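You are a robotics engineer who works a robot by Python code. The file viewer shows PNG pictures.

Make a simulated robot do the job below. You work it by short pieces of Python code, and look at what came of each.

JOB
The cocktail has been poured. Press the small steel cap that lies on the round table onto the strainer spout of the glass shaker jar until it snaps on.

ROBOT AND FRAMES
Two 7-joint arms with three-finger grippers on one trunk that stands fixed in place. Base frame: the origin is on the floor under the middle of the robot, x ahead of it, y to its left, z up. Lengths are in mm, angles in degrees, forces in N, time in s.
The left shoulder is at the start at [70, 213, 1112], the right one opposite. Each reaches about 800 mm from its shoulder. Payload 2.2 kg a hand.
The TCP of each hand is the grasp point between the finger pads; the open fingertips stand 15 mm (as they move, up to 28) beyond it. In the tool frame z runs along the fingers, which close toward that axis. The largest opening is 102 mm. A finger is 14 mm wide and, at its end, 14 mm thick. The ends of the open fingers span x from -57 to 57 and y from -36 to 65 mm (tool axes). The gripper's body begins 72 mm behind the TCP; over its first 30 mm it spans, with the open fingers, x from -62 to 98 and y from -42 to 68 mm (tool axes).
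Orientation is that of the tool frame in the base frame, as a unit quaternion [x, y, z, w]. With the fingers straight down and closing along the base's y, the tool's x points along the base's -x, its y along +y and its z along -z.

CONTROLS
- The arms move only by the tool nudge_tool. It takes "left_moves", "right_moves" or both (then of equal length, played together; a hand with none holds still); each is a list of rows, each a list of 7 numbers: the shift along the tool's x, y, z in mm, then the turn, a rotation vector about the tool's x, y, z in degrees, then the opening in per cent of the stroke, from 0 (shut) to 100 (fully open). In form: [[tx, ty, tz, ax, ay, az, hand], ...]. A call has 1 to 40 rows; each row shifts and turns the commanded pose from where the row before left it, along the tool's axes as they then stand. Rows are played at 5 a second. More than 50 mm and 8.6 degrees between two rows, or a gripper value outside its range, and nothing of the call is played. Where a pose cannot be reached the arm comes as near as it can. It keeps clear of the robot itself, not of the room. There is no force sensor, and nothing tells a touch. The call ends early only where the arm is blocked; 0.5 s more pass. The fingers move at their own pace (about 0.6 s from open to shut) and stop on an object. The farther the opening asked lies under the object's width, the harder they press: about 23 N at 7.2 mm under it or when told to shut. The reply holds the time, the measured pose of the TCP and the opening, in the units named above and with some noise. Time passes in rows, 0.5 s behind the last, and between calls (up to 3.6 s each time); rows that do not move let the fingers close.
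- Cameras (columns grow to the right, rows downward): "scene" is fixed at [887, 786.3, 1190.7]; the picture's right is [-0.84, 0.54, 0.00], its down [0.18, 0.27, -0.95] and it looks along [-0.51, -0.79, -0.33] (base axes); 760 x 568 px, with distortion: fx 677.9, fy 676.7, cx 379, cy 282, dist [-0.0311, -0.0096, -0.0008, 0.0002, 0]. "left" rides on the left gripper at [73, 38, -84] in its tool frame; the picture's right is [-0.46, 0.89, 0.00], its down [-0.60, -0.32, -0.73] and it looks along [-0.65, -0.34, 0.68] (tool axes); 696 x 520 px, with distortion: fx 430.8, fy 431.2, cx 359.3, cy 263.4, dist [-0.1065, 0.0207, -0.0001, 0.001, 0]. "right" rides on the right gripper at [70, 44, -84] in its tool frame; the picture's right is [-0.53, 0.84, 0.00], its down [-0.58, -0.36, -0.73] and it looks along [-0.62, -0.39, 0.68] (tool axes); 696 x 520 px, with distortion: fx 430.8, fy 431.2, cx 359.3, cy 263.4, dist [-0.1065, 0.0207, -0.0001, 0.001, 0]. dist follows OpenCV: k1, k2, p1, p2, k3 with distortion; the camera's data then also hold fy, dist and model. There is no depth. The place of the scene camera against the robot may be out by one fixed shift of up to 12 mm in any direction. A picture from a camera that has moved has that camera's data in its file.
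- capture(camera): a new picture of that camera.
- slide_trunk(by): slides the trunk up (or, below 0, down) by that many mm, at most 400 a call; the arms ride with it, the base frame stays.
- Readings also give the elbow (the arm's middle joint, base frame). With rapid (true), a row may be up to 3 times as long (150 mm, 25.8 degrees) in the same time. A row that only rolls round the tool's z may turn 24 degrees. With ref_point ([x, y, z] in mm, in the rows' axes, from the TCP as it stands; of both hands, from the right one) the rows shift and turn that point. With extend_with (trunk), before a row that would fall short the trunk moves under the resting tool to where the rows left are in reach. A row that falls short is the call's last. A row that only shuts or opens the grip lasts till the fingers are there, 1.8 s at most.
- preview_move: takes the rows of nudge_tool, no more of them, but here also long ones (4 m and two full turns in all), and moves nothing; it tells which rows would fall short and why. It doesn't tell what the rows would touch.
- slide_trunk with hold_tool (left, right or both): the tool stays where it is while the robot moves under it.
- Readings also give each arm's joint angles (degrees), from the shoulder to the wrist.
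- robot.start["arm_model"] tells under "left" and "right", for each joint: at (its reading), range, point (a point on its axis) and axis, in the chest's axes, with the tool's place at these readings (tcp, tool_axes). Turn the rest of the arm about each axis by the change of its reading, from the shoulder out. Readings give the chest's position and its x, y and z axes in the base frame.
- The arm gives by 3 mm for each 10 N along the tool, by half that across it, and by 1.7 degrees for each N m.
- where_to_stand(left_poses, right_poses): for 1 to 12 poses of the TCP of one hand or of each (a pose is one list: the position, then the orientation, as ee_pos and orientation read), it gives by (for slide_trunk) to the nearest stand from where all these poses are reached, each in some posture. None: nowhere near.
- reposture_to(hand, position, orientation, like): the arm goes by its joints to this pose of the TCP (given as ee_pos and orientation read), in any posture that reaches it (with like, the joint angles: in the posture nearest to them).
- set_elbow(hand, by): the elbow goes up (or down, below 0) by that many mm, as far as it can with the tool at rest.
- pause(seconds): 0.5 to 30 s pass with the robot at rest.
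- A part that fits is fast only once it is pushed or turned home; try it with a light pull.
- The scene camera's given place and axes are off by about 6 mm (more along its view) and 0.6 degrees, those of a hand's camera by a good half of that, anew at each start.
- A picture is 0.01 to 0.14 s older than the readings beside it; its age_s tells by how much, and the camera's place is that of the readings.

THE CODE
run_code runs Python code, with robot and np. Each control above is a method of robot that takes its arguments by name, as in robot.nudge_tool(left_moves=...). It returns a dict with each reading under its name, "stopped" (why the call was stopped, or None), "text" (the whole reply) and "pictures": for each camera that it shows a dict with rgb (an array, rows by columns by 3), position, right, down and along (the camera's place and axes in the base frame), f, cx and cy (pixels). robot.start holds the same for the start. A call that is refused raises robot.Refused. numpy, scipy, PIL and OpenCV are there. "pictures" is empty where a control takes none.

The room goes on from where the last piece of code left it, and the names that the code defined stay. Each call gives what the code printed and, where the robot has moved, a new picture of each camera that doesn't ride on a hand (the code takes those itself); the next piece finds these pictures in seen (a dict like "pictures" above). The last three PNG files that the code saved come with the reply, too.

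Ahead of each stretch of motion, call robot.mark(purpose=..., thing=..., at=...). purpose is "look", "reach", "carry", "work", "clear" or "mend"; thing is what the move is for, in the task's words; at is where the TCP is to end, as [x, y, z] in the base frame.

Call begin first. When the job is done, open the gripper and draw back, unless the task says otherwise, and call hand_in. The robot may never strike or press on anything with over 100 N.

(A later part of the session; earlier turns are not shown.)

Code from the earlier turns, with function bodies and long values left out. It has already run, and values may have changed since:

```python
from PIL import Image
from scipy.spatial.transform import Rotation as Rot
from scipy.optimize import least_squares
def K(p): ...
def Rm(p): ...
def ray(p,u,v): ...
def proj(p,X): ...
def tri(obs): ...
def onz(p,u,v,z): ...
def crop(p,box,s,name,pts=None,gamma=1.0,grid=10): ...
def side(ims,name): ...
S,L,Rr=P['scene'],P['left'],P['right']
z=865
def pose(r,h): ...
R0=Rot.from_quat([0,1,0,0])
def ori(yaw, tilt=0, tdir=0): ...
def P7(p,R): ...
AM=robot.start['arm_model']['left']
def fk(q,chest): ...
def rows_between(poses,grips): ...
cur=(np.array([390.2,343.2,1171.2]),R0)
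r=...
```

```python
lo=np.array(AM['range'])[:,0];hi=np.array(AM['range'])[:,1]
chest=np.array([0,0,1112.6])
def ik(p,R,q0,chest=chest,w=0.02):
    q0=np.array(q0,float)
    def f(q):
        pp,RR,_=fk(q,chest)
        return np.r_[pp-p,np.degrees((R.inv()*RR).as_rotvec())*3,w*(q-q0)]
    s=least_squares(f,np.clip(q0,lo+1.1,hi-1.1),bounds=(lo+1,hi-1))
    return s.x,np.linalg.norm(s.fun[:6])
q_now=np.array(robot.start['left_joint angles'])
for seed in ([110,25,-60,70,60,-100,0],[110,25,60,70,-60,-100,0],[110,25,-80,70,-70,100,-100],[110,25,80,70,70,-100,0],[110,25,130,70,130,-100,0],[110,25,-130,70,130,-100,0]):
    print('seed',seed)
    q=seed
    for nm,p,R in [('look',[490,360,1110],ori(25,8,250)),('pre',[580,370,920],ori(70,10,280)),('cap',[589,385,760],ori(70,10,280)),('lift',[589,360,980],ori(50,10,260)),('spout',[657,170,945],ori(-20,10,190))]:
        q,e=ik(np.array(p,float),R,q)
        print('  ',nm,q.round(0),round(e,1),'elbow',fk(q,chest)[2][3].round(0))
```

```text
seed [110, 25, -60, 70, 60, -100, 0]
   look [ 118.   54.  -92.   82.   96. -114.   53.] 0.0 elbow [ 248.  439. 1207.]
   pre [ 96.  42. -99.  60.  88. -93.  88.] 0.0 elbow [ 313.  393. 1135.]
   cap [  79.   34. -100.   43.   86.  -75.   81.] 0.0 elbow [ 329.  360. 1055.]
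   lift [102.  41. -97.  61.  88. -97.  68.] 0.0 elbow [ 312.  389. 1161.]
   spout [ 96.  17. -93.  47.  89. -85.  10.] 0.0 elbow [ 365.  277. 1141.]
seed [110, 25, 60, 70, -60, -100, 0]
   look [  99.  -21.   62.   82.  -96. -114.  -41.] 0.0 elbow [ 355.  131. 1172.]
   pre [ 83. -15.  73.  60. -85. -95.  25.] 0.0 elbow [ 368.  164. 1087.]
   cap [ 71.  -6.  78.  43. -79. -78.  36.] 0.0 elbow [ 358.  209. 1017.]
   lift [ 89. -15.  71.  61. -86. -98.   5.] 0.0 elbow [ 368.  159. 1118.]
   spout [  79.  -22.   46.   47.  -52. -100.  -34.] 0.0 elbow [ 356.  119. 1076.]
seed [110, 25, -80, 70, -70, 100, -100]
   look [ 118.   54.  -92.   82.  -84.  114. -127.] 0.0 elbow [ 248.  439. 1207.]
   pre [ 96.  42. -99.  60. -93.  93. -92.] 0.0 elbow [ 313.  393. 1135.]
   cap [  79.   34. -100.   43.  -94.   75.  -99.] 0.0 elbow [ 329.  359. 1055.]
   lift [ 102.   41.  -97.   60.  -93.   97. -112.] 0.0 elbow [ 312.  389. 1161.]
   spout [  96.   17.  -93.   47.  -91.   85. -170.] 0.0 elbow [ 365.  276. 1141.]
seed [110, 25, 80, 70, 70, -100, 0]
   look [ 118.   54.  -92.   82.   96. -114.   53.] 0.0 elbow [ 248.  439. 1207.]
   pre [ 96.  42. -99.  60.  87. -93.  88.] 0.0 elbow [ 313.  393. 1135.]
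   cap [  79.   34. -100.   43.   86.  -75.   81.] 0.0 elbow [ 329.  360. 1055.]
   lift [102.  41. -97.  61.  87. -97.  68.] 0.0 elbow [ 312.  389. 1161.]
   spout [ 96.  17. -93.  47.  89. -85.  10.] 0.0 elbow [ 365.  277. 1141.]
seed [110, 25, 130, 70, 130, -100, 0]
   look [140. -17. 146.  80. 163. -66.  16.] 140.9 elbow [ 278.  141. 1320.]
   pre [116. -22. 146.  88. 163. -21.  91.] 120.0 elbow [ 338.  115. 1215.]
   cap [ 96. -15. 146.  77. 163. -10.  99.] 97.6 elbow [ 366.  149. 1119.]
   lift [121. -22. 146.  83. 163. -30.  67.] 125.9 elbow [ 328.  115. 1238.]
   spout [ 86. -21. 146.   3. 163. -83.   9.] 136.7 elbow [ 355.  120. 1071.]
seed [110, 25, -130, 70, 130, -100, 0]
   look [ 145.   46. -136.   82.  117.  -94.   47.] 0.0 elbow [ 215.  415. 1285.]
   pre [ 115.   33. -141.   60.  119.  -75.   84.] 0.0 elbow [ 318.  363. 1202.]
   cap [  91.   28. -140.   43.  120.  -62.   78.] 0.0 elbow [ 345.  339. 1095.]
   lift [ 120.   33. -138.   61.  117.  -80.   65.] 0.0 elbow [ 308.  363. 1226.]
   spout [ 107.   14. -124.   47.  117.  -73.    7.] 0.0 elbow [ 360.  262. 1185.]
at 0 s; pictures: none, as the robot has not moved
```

```python
for pl,Rl in [([480,350,1110],ori(20,5,250)),([500,340,1100],ori(25,5,250)),([470,340,1120],ori(15,0,250))]:
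  for seed in ([145,46,-136,82,117,-94,47],[130,50,-115,82,107,-105,50]):
    q1,e=ik(np.array(pl,float),Rl,seed)
    print(pl,q1.round(0),e)
    for s in np.linspace(0,1,7):
        q=q_now+(q1-q_now)*s; p,R,pp=fk(q,chest)
        print('   ',p.round(0),R.apply([0,0,1]).round(2),'elbow',pp[3].round(0))
def handcam(p,R,h='left'):
    # nominal left camera for a tool pose
    Rc=np.array([[-0.46,0.89,0],[-0.60,-0.32,-0.73],[-0.65,-0.34,0.68]])
    c=dict(L);c['position']=p+R.apply([73,38,-84]);c['right'],c['down'],c['along']=R.apply(Rc);return c
for pl,Rl in [([480,350,1110],ori(20,5,250)),([500,340,1100],ori(25,5,250)),([470,340,1120],ori(15,0,250)),([540,340,980],ori(55,10,280)),([560,350,930],ori(70,10,280)),([580,365,870],ori(70,10,280))]:
    c=handcam(np.array(pl,float),Rl);print(pl,proj(c,[[657,170,930],[589,385,764],[563,472,1018],[587,270,883],[580,425,900]]).round(0).tolist())
```

```text
[480, 350, 1110] [ 145.   47. -135.   84.  119.  -95.   43.] 0.0006597132673043602
    [ 390.  343. 1170.] [-0.  0. -1.] elbow [ 132.  427. 1318.]
    [ 348.  446. 1145.] [ 0.12 -0.21 -0.97] elbow [  59.  479. 1257.]
    [ 345.  469. 1074.] [ 0.17 -0.44 -0.88] elbow [  49.  509. 1175.]
    [ 387.  423. 1020.] [ 0.09 -0.59 -0.81] elbow [  99.  515. 1119.]
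    [ 436.  354. 1011.] [-0.03 -0.55 -0.84] elbow [ 172.  498. 1124.]
    [ 469.  319. 1039.] [-0.07 -0.3  -0.95] elbow [ 221.  465. 1188.]
    [ 480.  350. 1110.] [ 0.03  0.08 -1.  ] elbow [ 211.  421. 1282.]
[480, 350, 1110] [ 133.   53. -113.   84.  108. -105.   47.] 0.0007000789261178096
    [ 390.  343. 1170.] [-0.  0. -1.] elbow [ 132.  427. 1318.]
    [ 348.  445. 1153.] [ 0.11 -0.16 -0.98] elbow [  62.  476. 1263.]
    [ 336.  481. 1091.] [ 0.15 -0.35 -0.93] elbow [  47.  506. 1187.]
    [ 369.  456. 1037.] [ 0.11 -0.48 -0.87] elbow [  86.  515. 1129.]
    [ 419.  400. 1021.] [ 0.01 -0.47 -0.88] elbow [ 153.  505. 1117.]
    [ 459.  354. 1047.] [-0.04 -0.27 -0.96] elbow [ 211.  477. 1161.]
    [ 480.  350. 1110.] [ 0.03  0.08 -1.  ] elbow [ 227.  438. 1242.]
[500, 340, 1100] [ 142.   44. -135.   80.  120.  -93.   47.] 0.001010600288595132
    [ 390.  343. 1170.] [-0.  0. -1.] elbow [ 132.  427. 1318.]
    [ 351.  447. 1141.] [ 0.12 -0.22 -0.97] elbow [  61.  481. 1255.]
    [ 352.  470. 1067.] [ 0.17 -0.46 -0.87] elbow [  54.  510. 1171.]
    [ 397.  420. 1010.] [ 0.09 -0.61 -0.79] elbow [ 108.  514. 1115.]
    [448. 347. 999.] [-0.04 -0.57 -0.82] elbow [ 184.  494. 1120.]
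    [ 483.  308. 1026.] [-0.08 -0.32 -0.94] elbow [ 235.  456. 1186.]
    [ 500.  340. 1100.] [ 0.03  0.08 -1.  ] elbow [ 229.  408. 1283.]
[500, 340, 1100] [ 130.   49. -114.   80.  108. -103.   52.] 0.00038049035370944074
    [ 390.  343. 1170.] [-0.  0. -1.] elbow [ 132.  427. 1318.]
    [ 351.  447. 1150.] [ 0.11 -0.17 -0.98] elbow [  64.  477. 1261.]
    [ 343.  483. 1084.] [ 0.16 -0.37 -0.92] elbow [  52.  507. 1183.]
    [ 379.  454. 1026.] [ 0.11 -0.5  -0.86] elbow [  94.  515. 1124.]
    [ 432.  393. 1009.] [ 0.   -0.49 -0.87] elbow [ 164.  501. 1113.]
    [ 475.  345. 1034.] [-0.05 -0.28 -0.96] elbow [ 225.  470. 1159.]
    [ 500.  340. 1100.] [ 0.03  0.08 -1.  ] elbow [ 243.  425. 1243.]
[470, 340, 1120] [ 145.   48. -133.   82.  123.  -98.   38.] 0.00201504510323171
    [ 390.  343. 1170.] [-0.  0. -1.] elbow [ 132.  427. 1318.]
    [ 347.  444. 1148.] [ 0.12 -0.22 -0.97] elbow [  58.  479. 1258.]
    [ 342.  468. 1081.] [ 0.17 -0.46 -0.87] elbow [  48.  509. 1177.]
    [ 382.  424. 1030.] [ 0.09 -0.61 -0.79] elbow [  97.  515. 1121.]
    [ 430.  356. 1024.] [-0.04 -0.59 -0.81] elbow [ 168.  500. 1125.]
    [ 461.  317. 1053.] [-0.09 -0.36 -0.93] elbow [ 217.  467. 1187.]
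    [ 470.  340. 1120.] [ 0.  0. -1.] elbow [ 209.  424. 1280.]
[470, 340, 1120] [ 133.   53. -111.   82.  113. -107.   43.] 0.0014114706907783746
    [ 390.  343. 1170.] [-0.  0. -1.] elbow [ 132.  427. 1318.]
    [ 347.  443. 1156.] [ 0.11 -0.17 -0.98] elbow [  62.  476. 1264.]
    [ 334.  478. 1098.] [ 0.16 -0.37 -0.92] elbow [  46.  506. 1188.]
    [ 365.  453. 1046.] [ 0.11 -0.51 -0.85] elbow [  84.  515. 1130.]
    [ 414.  397. 1033.] [ 0.   -0.51 -0.86] elbow [ 150.  505. 1118.]
    [ 452.  349. 1059.] [-0.05 -0.33 -0.94] elbow [ 208.  478. 1161.]
    [ 470.  340. 1120.] [ 0.  0. -1.] elbow [ 225.  439. 1241.]
[480, 350, 1110] [[169.0, 268.0], [378.0, 69.0], [578.0, 196.0], [257.0, 152.0], [448.0, 124.0]]
[500, 340, 1100] [[144.0, 247.0], [380.0, 54.0], [598.0, 193.0], [249.0, 128.0], [456.0, 113.0]]
[470, 340, 1120] [[228.0, 269.0], [426.0, 77.0], [624.0, 195.0], [310.0, 159.0], [495.0, 128.0]]
[540, 340, 980] [[-177.0, 260.0], [332.0, 83.0], [630.0, 414.0], [129.0, 118.0], [438.0, 216.0]]
[560, 350, 930] [[-3015.0, 32.0], [328.0, 82.0], [639.0, 558.0], [61.0, 68.0], [441.0, 277.0]]
[580, 365, 870] [[-4858666757.0, 481849504.0], [344.0, 98.0], [889.0, 914.0], [-123.0, 110.0], [508.0, 381.0]]
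at 0 s; pictures: none, as the robot has not moved
```

```python
views=[]
def snap(tag,n=1,cams=('left','scene')):
    out={}
    for c in cams:
        ims=[];ps=[];qs=[]
        for i in range(n):
            r=robot.capture(camera=c);p=r['pictures'][c];ims.append(p['rgb'].astype(float))
            ps.append(p['position']);qs.append([p['right'],p['down'],p['along']])
        p=dict(p);p['rgb']=np.mean(ims,0).round().astype(np.uint8);p['position']=np.mean(ps,0)
        p['right'],p['down'],p['along']=np.mean(qs,0)
        out[c]=p
    out['tag']=tag;out['r']={k:v for k,v in r.items() if k!='pictures'}
    views.append(out);return out
v0=snap('start',4,('left','scene','right'))
print(v0['r'])
p1=np.array([475,345,1115.]);R1=ori(15,0,0)
q1,e=ik(p1,R1,[138,50,-122,82,116,-102,42]);print(q1)
robot.mark(purpose='reach',thing='small steel cap',at=[475,345,1115])
r=robot.reposture_to(hand='left',position=p1.tolist(),orientation=R1.as_quat().tolist(),like=q1.tolist())
print(r['text'])
cmd=(p1,R1)
v1=snap('way1',4);v1['m']=r
Image.fromarray(v1['left']['rgb']).resize((1392,1040),Image.LANCZOS).save('a.png')
```

```text
{'stopped': None, 'text': 'taken', 'taken': ''}
[ 138.09613839   51.42341862 -121.63604453   81.35555646  116.55325237
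 -102.30845201   39.64352248]
t: 5.4
left_ee_pos: [474.4, 344.2, 1114.2]
left_orientation: [-0.132, 0.991, 0.001, 0.0]
left_finger_gap: 99.9
left_joint angles: [135.4, 52.4, -117.2, 81.5, 114.5, -104.1, 40.7]
left_elbow: [221.5, 435.4, 1252.4]
right_ee_pos: [475.7, -41.0, 1141.7]
right_orientation: [0.001, 1.0, 0.001, 0.001]
right_finger_gap: 99.5
right_joint angles: [115.0, 14.2, -80.1, 72.4, -70.4, 111.6, -115.8]
right_elbow: [340.0, -262.4, 1244.2]
trunk travel left (down, up): [-650.0, 290.0]
chest position: [0.4, 0.5, 1113.0]
chest axes: [[1.0, 0.0, 0.0], [0.0, 1.0, 0.0001], [0.0, -0.0001, 1.0]]
at 5 s; pictures: scene, a.png
```

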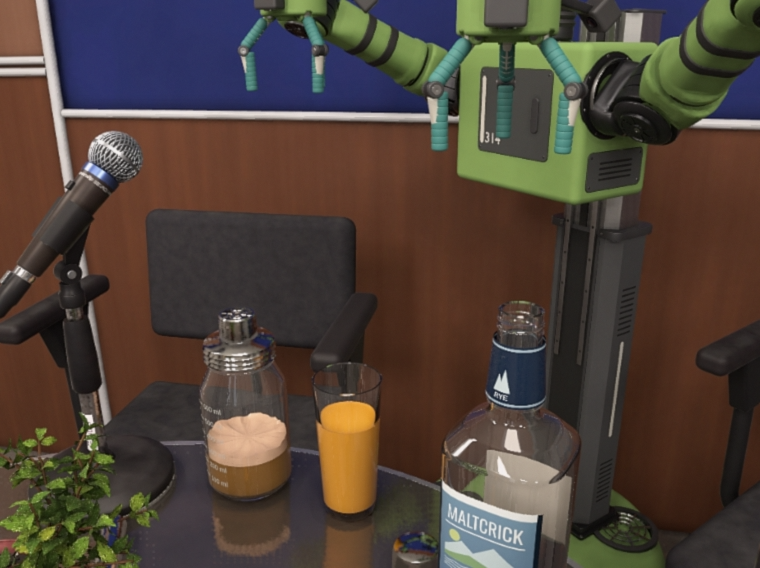

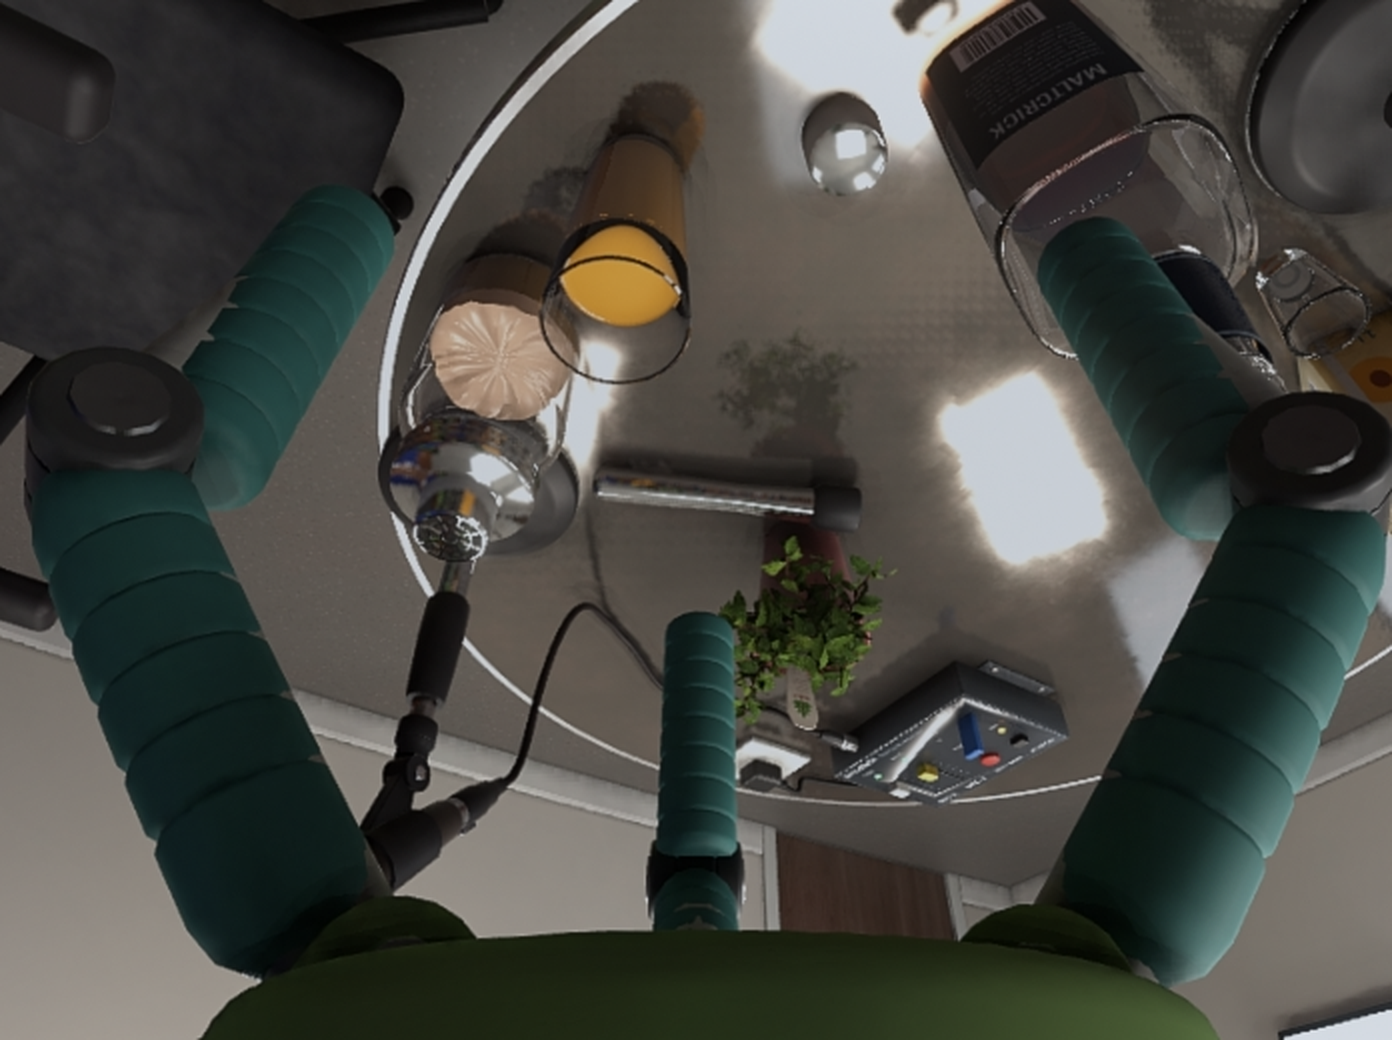

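```python
S1,L1=v1['scene'],v1['left']
crop(S1,(410,0,640,165),6,'a.png',gamma=.7)
side([crop(L1,(185,200,285,300),8,None,gamma=.7),crop(L1,(385,30,465,110),8,None,gamma=.7)],'b.png')
crop(L1,(390,0,696,220),5,'c.png',gamma=.6,grid=20)
```

```text
at 5 s; pictures: a.png, b.png, c.png
```

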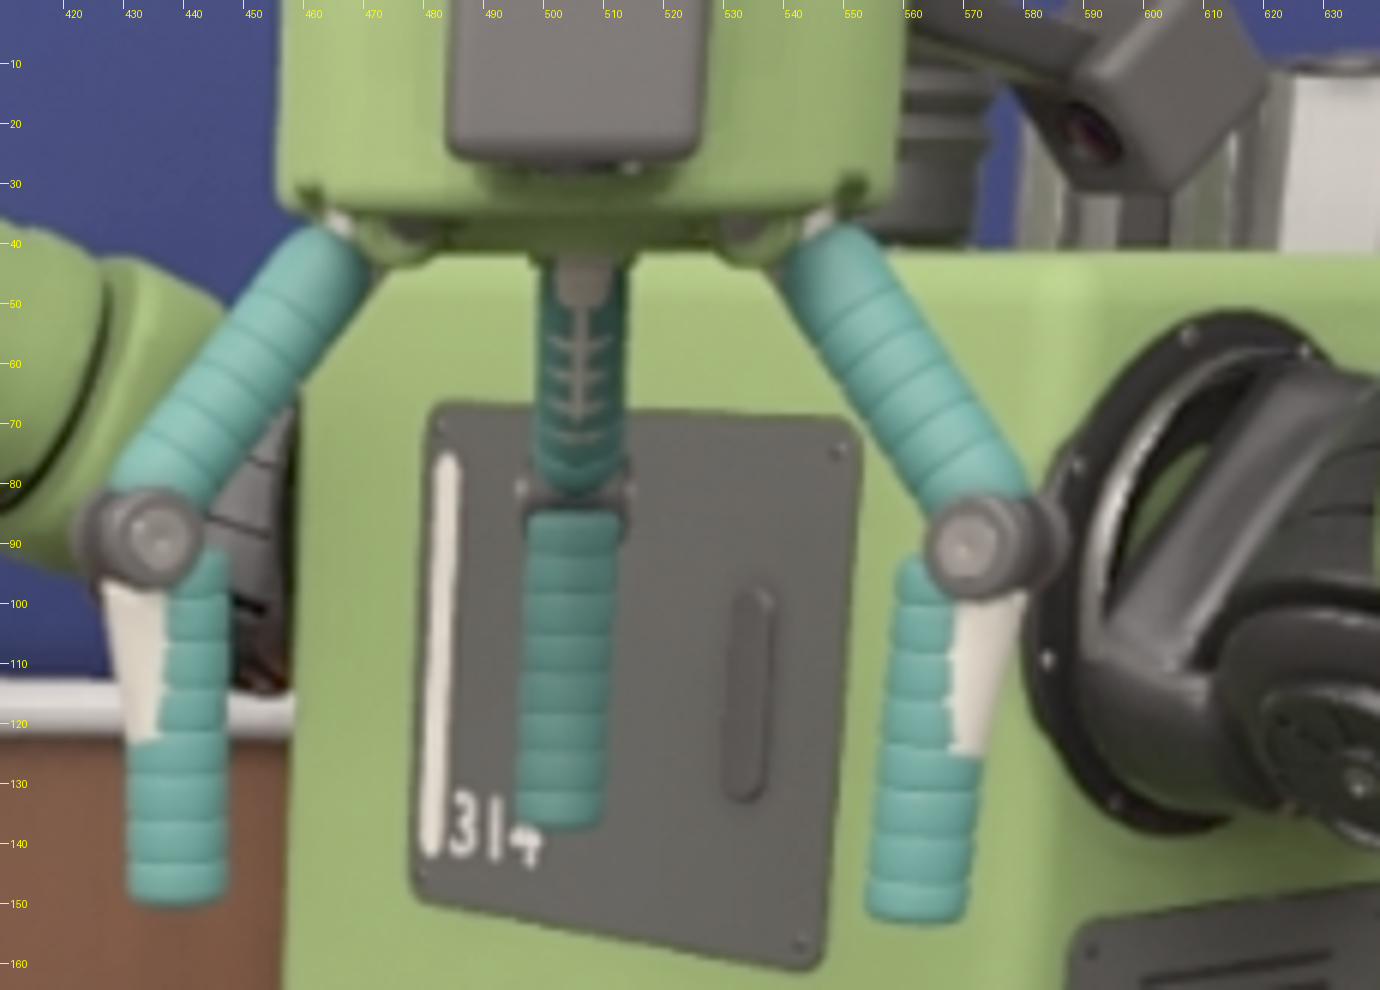

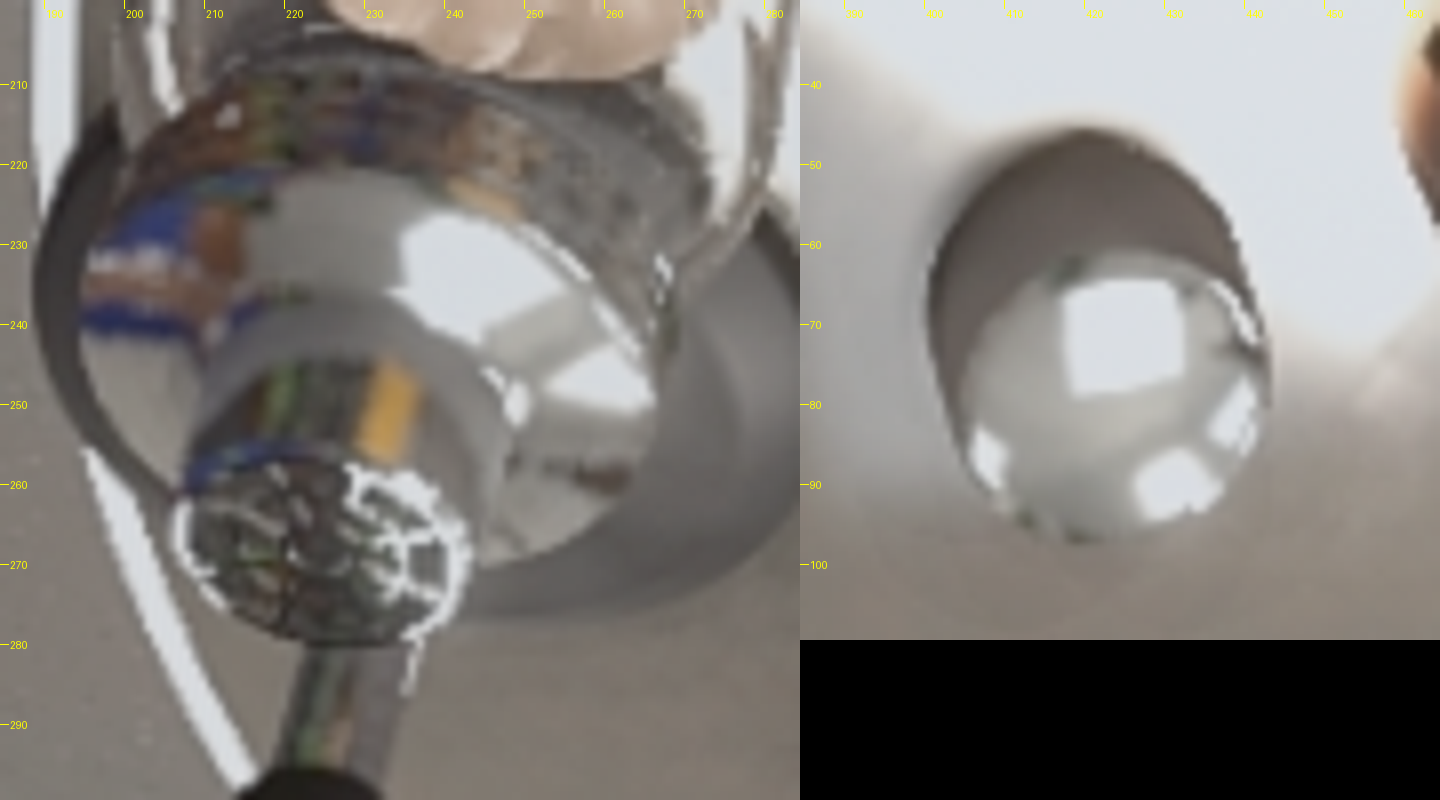

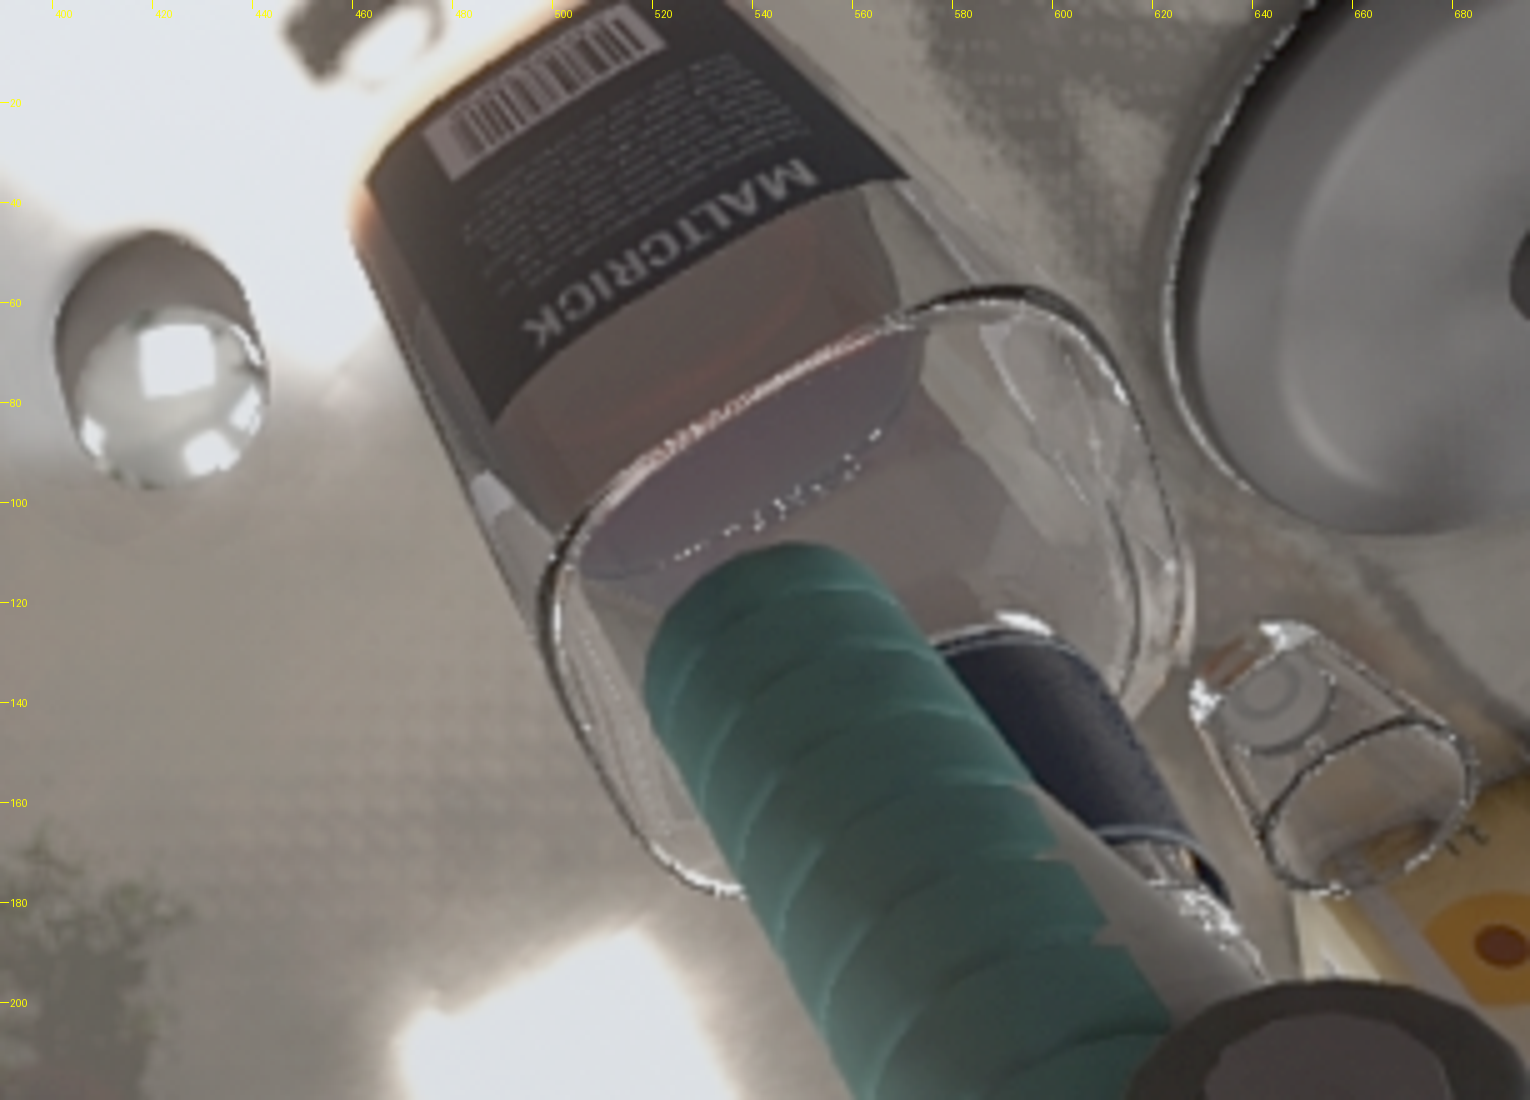

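```python
S0,L0=v0['scene'],v0['left']
print(L0['position'],L1['position'])
def adj(p,d):
    # d: shift in camera axes (mm), turn in camera axes (deg)
    R=Rm(p);c=dict(p);c['position']=p['position']+R.T@np.array(d[:3])
    c['right'],c['down'],c['along']=Rot.from_rotvec(np.radians(d[3:6])).as_matrix().T@R
    return c
v0['m']=robot.start
# point observations: name -> list of (view index, cam, u, v)
OBS={'spout':[(0,'scene',236,313.5),(0,'left',336,289.3),(1,'left',224.5,268.3)],
'captop':[(0,'scene',415,547),(0,'left',468,102),(1,'left',423.5,79)],
'glassrim':[(0,'scene',346.5,378),(0,'left',386.5,193.5),(1,'left',307.7,159.5)],
'foam':[(0,'scene',248.5,437),(0,'left',339,212),(0,'right',651,21),(1,'left',251.5,178)],
'bl1':[(0,'scene',486,449),(0,'left',521,105),(1,'left',488,84)],
'bl2':[(0,'scene',571,476),(0,'left',582,52),(1,'left',572,35)],
'bl3':[(0,'left',493.5,60),(1,'left',462.5,35.5)],
'bc1':[(0,'left',508,60),(1,'left',480,35.5)],
'bc2':[(0,'left',539.5,29.5),(1,'left',522.5,8.5)],
}
# fingertip centres seen by the scene camera: view, hand, azimuth, u, v
TIPS=[(0,'left',90,624.7,78.8),(0,'left',210,508.3,75.8),(0,'left',330,583.5,72.8),(0,'right',90,317.3,91.3),(0,'right',210,250.8,89.3),
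(1,'left',90,562,152),(1,'left',210,439,149),(1,'left',330,502.5,136.5)]
def solve(OBS,TIPS,verbose=True):
    names=list(OBS);X0=[tri([(views[i][c],u,v) for i,c,u,v in OBS[n]])[0] for n in names]
    off={'scene':0,'left':6,'right':12}
    sig=np.r_[[7,7,9,.5,.5,.5],[2,2,3.5,.3,.3,.3],[2,2,3.5,.3,.3,.3],1.5,1.]
    def f(x):
        res=list(x[:20]/sig);cams={}
        for n,X in zip(names,x[20:].reshape(-1,3)):
            for i,c,u,v in OBS[n]:
                if (i,c) not in cams:cams[i,c]=adj(views[i][c],x[off[c]:off[c]+6])
                res+=list((proj(cams[i,c],X)[0]-[u,v])/0.8)
        sc=adj(views[0]['scene'],x[:6])
        for t in TIPS:
            i,h,a,u,v=t[:5];p,R=pose(views[i]['m'],h);g=views[i]['m'][h+'_finger_gap'];rr=g/2+7+x[18]
            X=p+R.apply([rr*np.cos(np.radians(a)),rr*np.sin(np.radians(a)),(t[5] if len(t)>5 else 15)+x[19]])
            res+=list((proj(sc,X)[0]-[u,v])/0.8)
        return np.array(res)
    s=least_squares(f,np.r_[np.zeros(20),np.ravel(X0)],loss='soft_l1')
    cov=np.linalg.inv(s.jac.T@s.jac);sd=np.sqrt(np.diag(cov))
    if verbose:
        print('scene',s.x[:6].round(2),'left',s.x[6:12].round(2),'sd',sd[6:12].round(2),s.x[18:20].round(2),'rms',np.sqrt(np.mean(s.fun[20:]**2))*.8,'max',np.abs(s.fun[20:]).max()*.8)
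        for n,X,d in zip(names,s.x[20:].reshape(-1,3),sd[20:].reshape(-1,3)):print(n,X.round(1),d.round(1))
    return s.x[:6],s.x[6:12],dict(zip(names,s.x[20:].reshape(-1,3)))
dS,dL,PT=solve(OBS,TIPS)
Sa,L0a,L1a=adj(S0,dS),adj(L0,dL),adj(L1,dL)
sh1=[(497.5,120),(501,108),(515,93),(540,76),(570,62),(590,56.5),(605,62),(617,80),(628,115),(627,132),(500,135),(508,153),(520,171),(533,178)]
sh0=[(550,105),(575,84),(605,69.5),(622,77),(640,100),(645,115)]
shS=[(441,445),(581,443)]
def sup(x,th):
    c=x[:2];a,b,ang,n=x[2:6]
    r=(np.abs(np.cos(th)/a)**n+np.abs(np.sin(th)/b)**n)**(-1/n)
    return c+np.c_[r*np.cos(th+ang),r*np.sin(th+ang)]
def fb(x):
    res=[]
    for c,uvs in ((L1a,sh1),(L0a,sh0)):
        for uv in uvs:
            X=onz(c,*uv,x[6])[:2];d=X-x[:2];th=np.arctan2(d[1],d[0])-x[4]
            res.append(np.linalg.norm(d)-np.linalg.norm(sup(x,np.array([th]))[0]-x[:2]))
    o=sup(x,np.linspace(0,2*np.pi,200));uv=proj(Sa,np.c_[o,np.full(200,x[6])])
    res+=[uv[:,0].min()-441,uv[:,0].max()-581]
    return res
s=least_squares(fb,[560,470,50,35,2.0,4,915]);BOT=s.x;print(BOT.round(2),np.round(s.fun,1))
o=sup(BOT,np.linspace(0,2*np.pi,400));d=o-PT['captop'][:2];i=np.argmin(np.linalg.norm(d,axis=1));print('nearest',o[i],np.linalg.norm(d[i]),np.degrees(np.arctan2(d[i,1],d[i,0])))
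```

```text
[ 316.9  380.  1253.1] [ 394.4  363.6 1198.9]
scene [-5.85  7.01  3.8  -0.42  0.58  0.02] left [-4.4   1.27 -6.55 -0.03  1.28 -0.09] sd [2.58 1.85 2.28 0.2  0.36 0.24] [1.43 0.13] rms 0.37560368001840344 max 1.3408115695675065
spout [661.7 175.9 925.5] [1.6 2.9 1.8]
captop [593.9 394.  759.6] [1.7 1.8 2.5]
glassrim [592.5 276.5 876.7] [1.7 2.1 1.9]
foam [660.  180.  783.3] [1.9 3.  2.4]
bl1 [556.4 436.3 871.6] [1.5 1.5 1.9]
bl2 [527.9 499.9 872.1] [1.5 1.4 2. ]
bl3 [554.7 436.4 763.1] [ 4.2  2.  10.4]
bc1 [545.8 446.9 795. ] [3.7 2.  9. ]
bc2 [529.4 485.8 792.4] [3.1 2.3 8.1]
[578.53 484.59  44.92  47.16   2.01   3.31 913.35] [ 0.3  0.5 -0.   0.3 -1.3 -0.4 -0.4 -0.1  1.   2.1 -0.1  0.5  0.1 -1.6
  0.5  0.1  0.9  0.  -0.6 -1.6  0.3  0.3]
nearest [580.3599118 436.5263405] 44.644274598117235 107.71269918966529
at 5 s; pictures: none, as the robot has not moved
```

```python
from scipy.spatial.transform import Slerp
from scipy.special import comb
def path(ctrl,Ra,Rb,n,g0,g1,rspan=(0,1),gspan=(0,1)):
    ctrl=np.array(ctrl,float);k=len(ctrl)-1
    t=np.linspace(0,1,400);B=sum(comb(k,i)*((1-t)**(k-i)*t**i)[:,None]*ctrl[i] for i in range(k+1))
    s=np.r_[0,np.cumsum(np.linalg.norm(np.diff(B,axis=0),axis=1))];s=s/s[-1] if s[-1]>1e-9 else t
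    sl=Slerp([0,1],Rot.concatenate([Ra,Rb]));ps=[];gs=[]
    ease=lambda u:(1-np.cos(np.pi*np.clip(u,0,1)))/2
    for i in range(n+1):
        u=i/n;e=ease(u)
        ps.append((np.array([np.interp(e,s,B[:,j]) for j in range(3)]),sl(ease((u-rspan[0])/(rspan[1]-rspan[0])))))
        gs.append(g0+(g1-g0)*np.clip((u-gspan[0])/(gspan[1]-gspan[0]),0,1))
    return ps,gs[1:]
def go(ps,gs,**kw):
    global cmd
    r=robot.nudge_tool(left_moves=rows_between(ps,gs),**kw)
    if r['stopped'] is None: cmd=ps[-1]
    p,R=pose(r,'left')
    print('stopped',r['stopped'],'t',r['t'],'pos',p,'err',(p-ps[-1][0]).round(1),'rot err',np.degrees((R*ps[-1][1].inv()).as_rotvec()).round(2),'gap',r['left_finger_gap'],'q',r['left_joint angles'],'elbow',r['left_elbow'],'chest',r['chest position'])
    if 'short' in r['text']: print(r['text'])
    return r
print('mic',tri([(Sa,115.5,156),(L0a,298,446)]))
Rg=ori(15,9,285);up=-Rg.apply([0,0,1])
capc=np.array([593,392,748.])
pg=capc+27*up
ppre=pg+155*up
ps,gs=path([cmd[0],[560,362,1050],ppre+50*up,ppre],cmd[1],Rg,11,100,60,gspan=(0,.7))
Rp=Rot.from_euler('z',-90,degrees=True)*Rg
more=[(pg,Rg),(pg+190*up,Rg),(np.array([657,175,1010.]),Rp),(np.array([657,175,940.]),Rp)]
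print(ppre,pg)
print(robot.preview_move(left_moves=rows_between(ps+more,gs+[60]*4))['text'])
```

```text
mic (array([ 739.01028351,   84.88522308, 1076.91438151]), [np.float64(1.6882135691046727), np.float64(1.6882135691048525)])
[600.36885583 364.49905564 927.75927799] [594.09318191 387.92018957 774.6675852 ]
every row is in reach
at 5 s; pictures: scene
```

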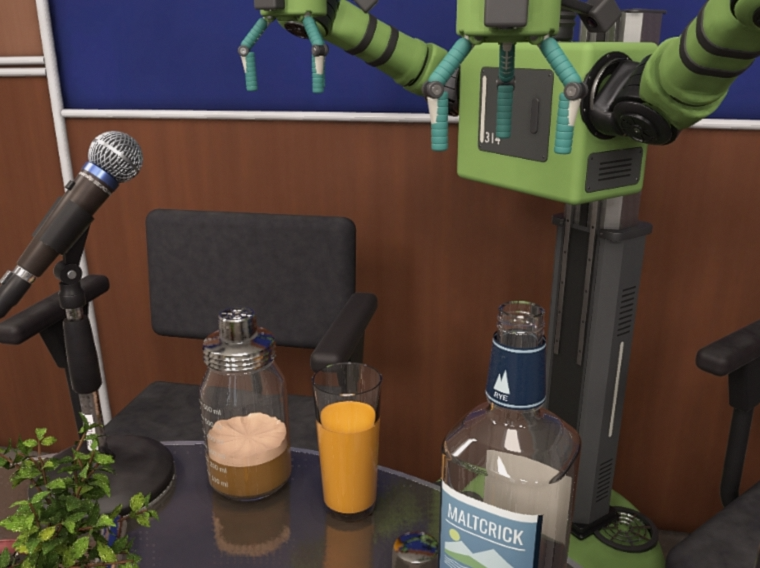

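```python
robot.mark(purpose='reach',thing='small steel cap',at=ppre.round(1).tolist())
r=go(ps,gs)
v2=snap('pre',4);v2['m']=r
Image.fromarray(v2['left']['rgb']).resize((1392,1040),Image.LANCZOS).save('a.png')
crop(v2['scene'],(290,60,620,420),3,'b.png',gamma=.7,grid=20)
```

```text
stopped None t 8.1 pos [599.8 365.2 929.2] err [-0.6  0.7  1.4] rot err [-0.18 -0.18  0.21] gap 58.9 q [104.7, 33.3, -120.1, 48.8, 105.8, -86.1, 26.6] elbow [332.1, 357.5, 1168.1] chest [0.3, 0.6, 1112.2]
at 8 s; pictures: scene, a.png, b.png
```

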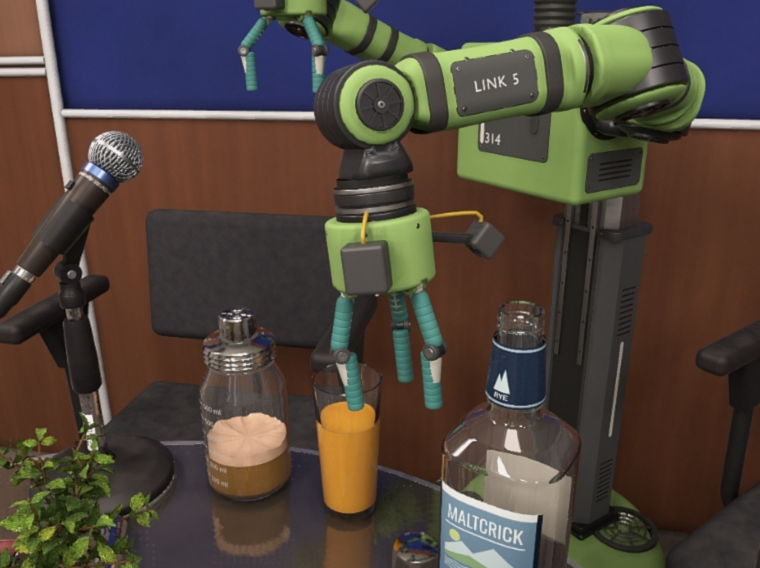

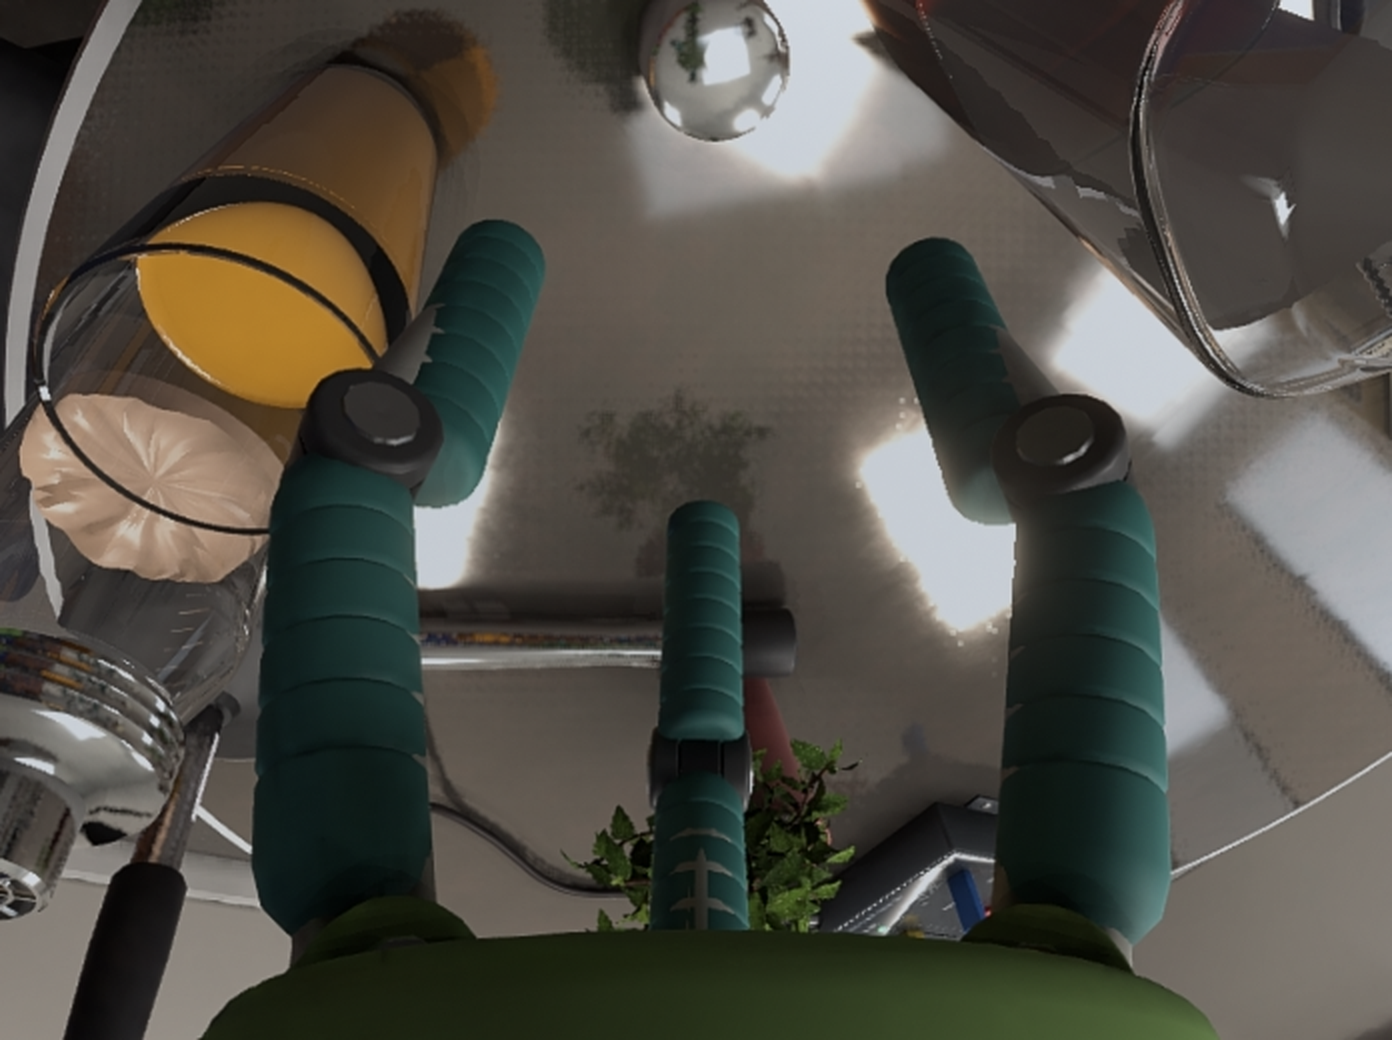

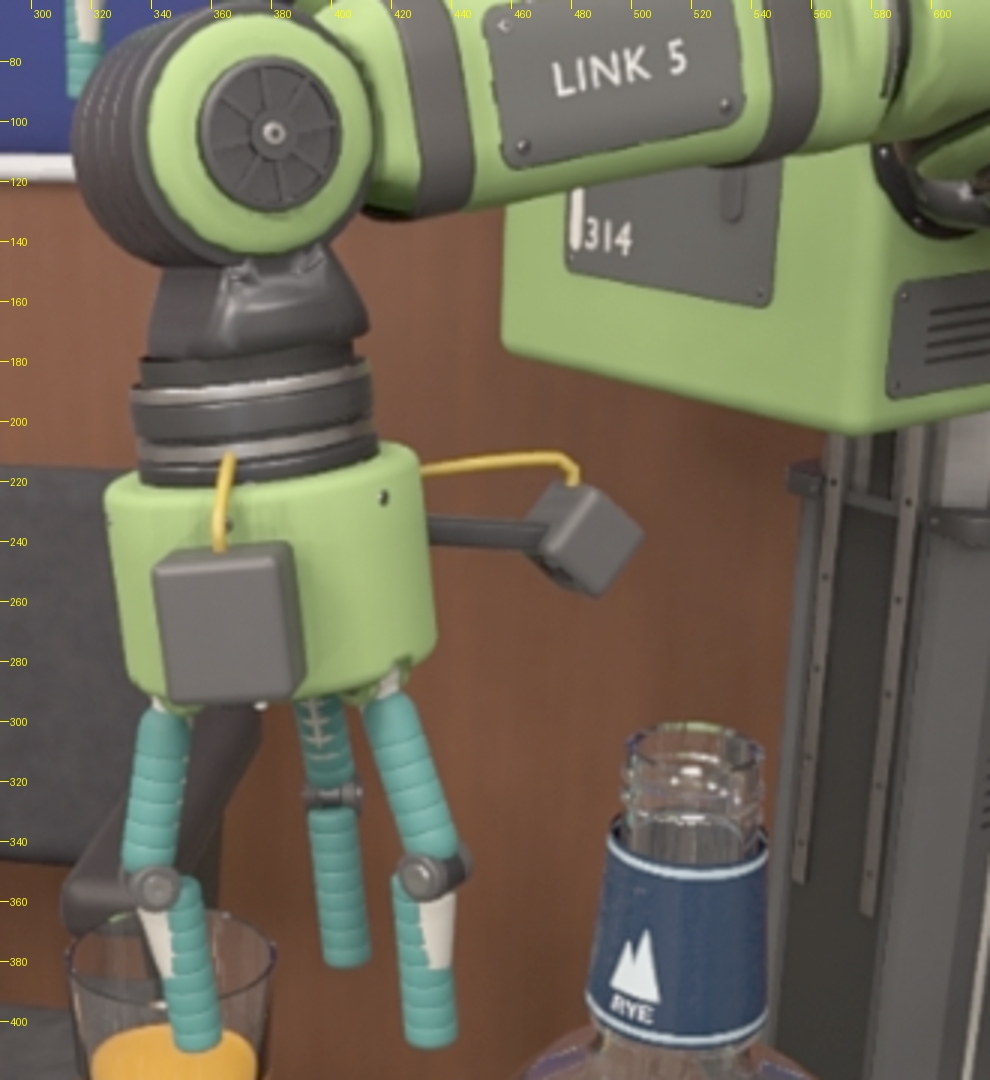

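```python
S2,L2=v2['scene'],v2['left']
side([crop(L2,(305,0,415,85),8,None,gamma=.7),crop(S2,(335,360,455,420),6,None,gamma=.7)],'a.png')
crop(L2,(0,20,240,320),4,'b.png',gamma=.7,grid=20)
crop(L2,(420,0,696,220),5,'c.png',gamma=.6,grid=20)
L2a=adj(L2,dL)
print(proj(L2a,[PT['captop'],PT['foam'],PT['glassrim']]))
```

```text
[[367.03077851  36.53453032]
 [ 83.81729177 240.1167473 ]
 [121.27533412 201.91698254]]
at 8 s; pictures: a.png, b.png, c.png
```

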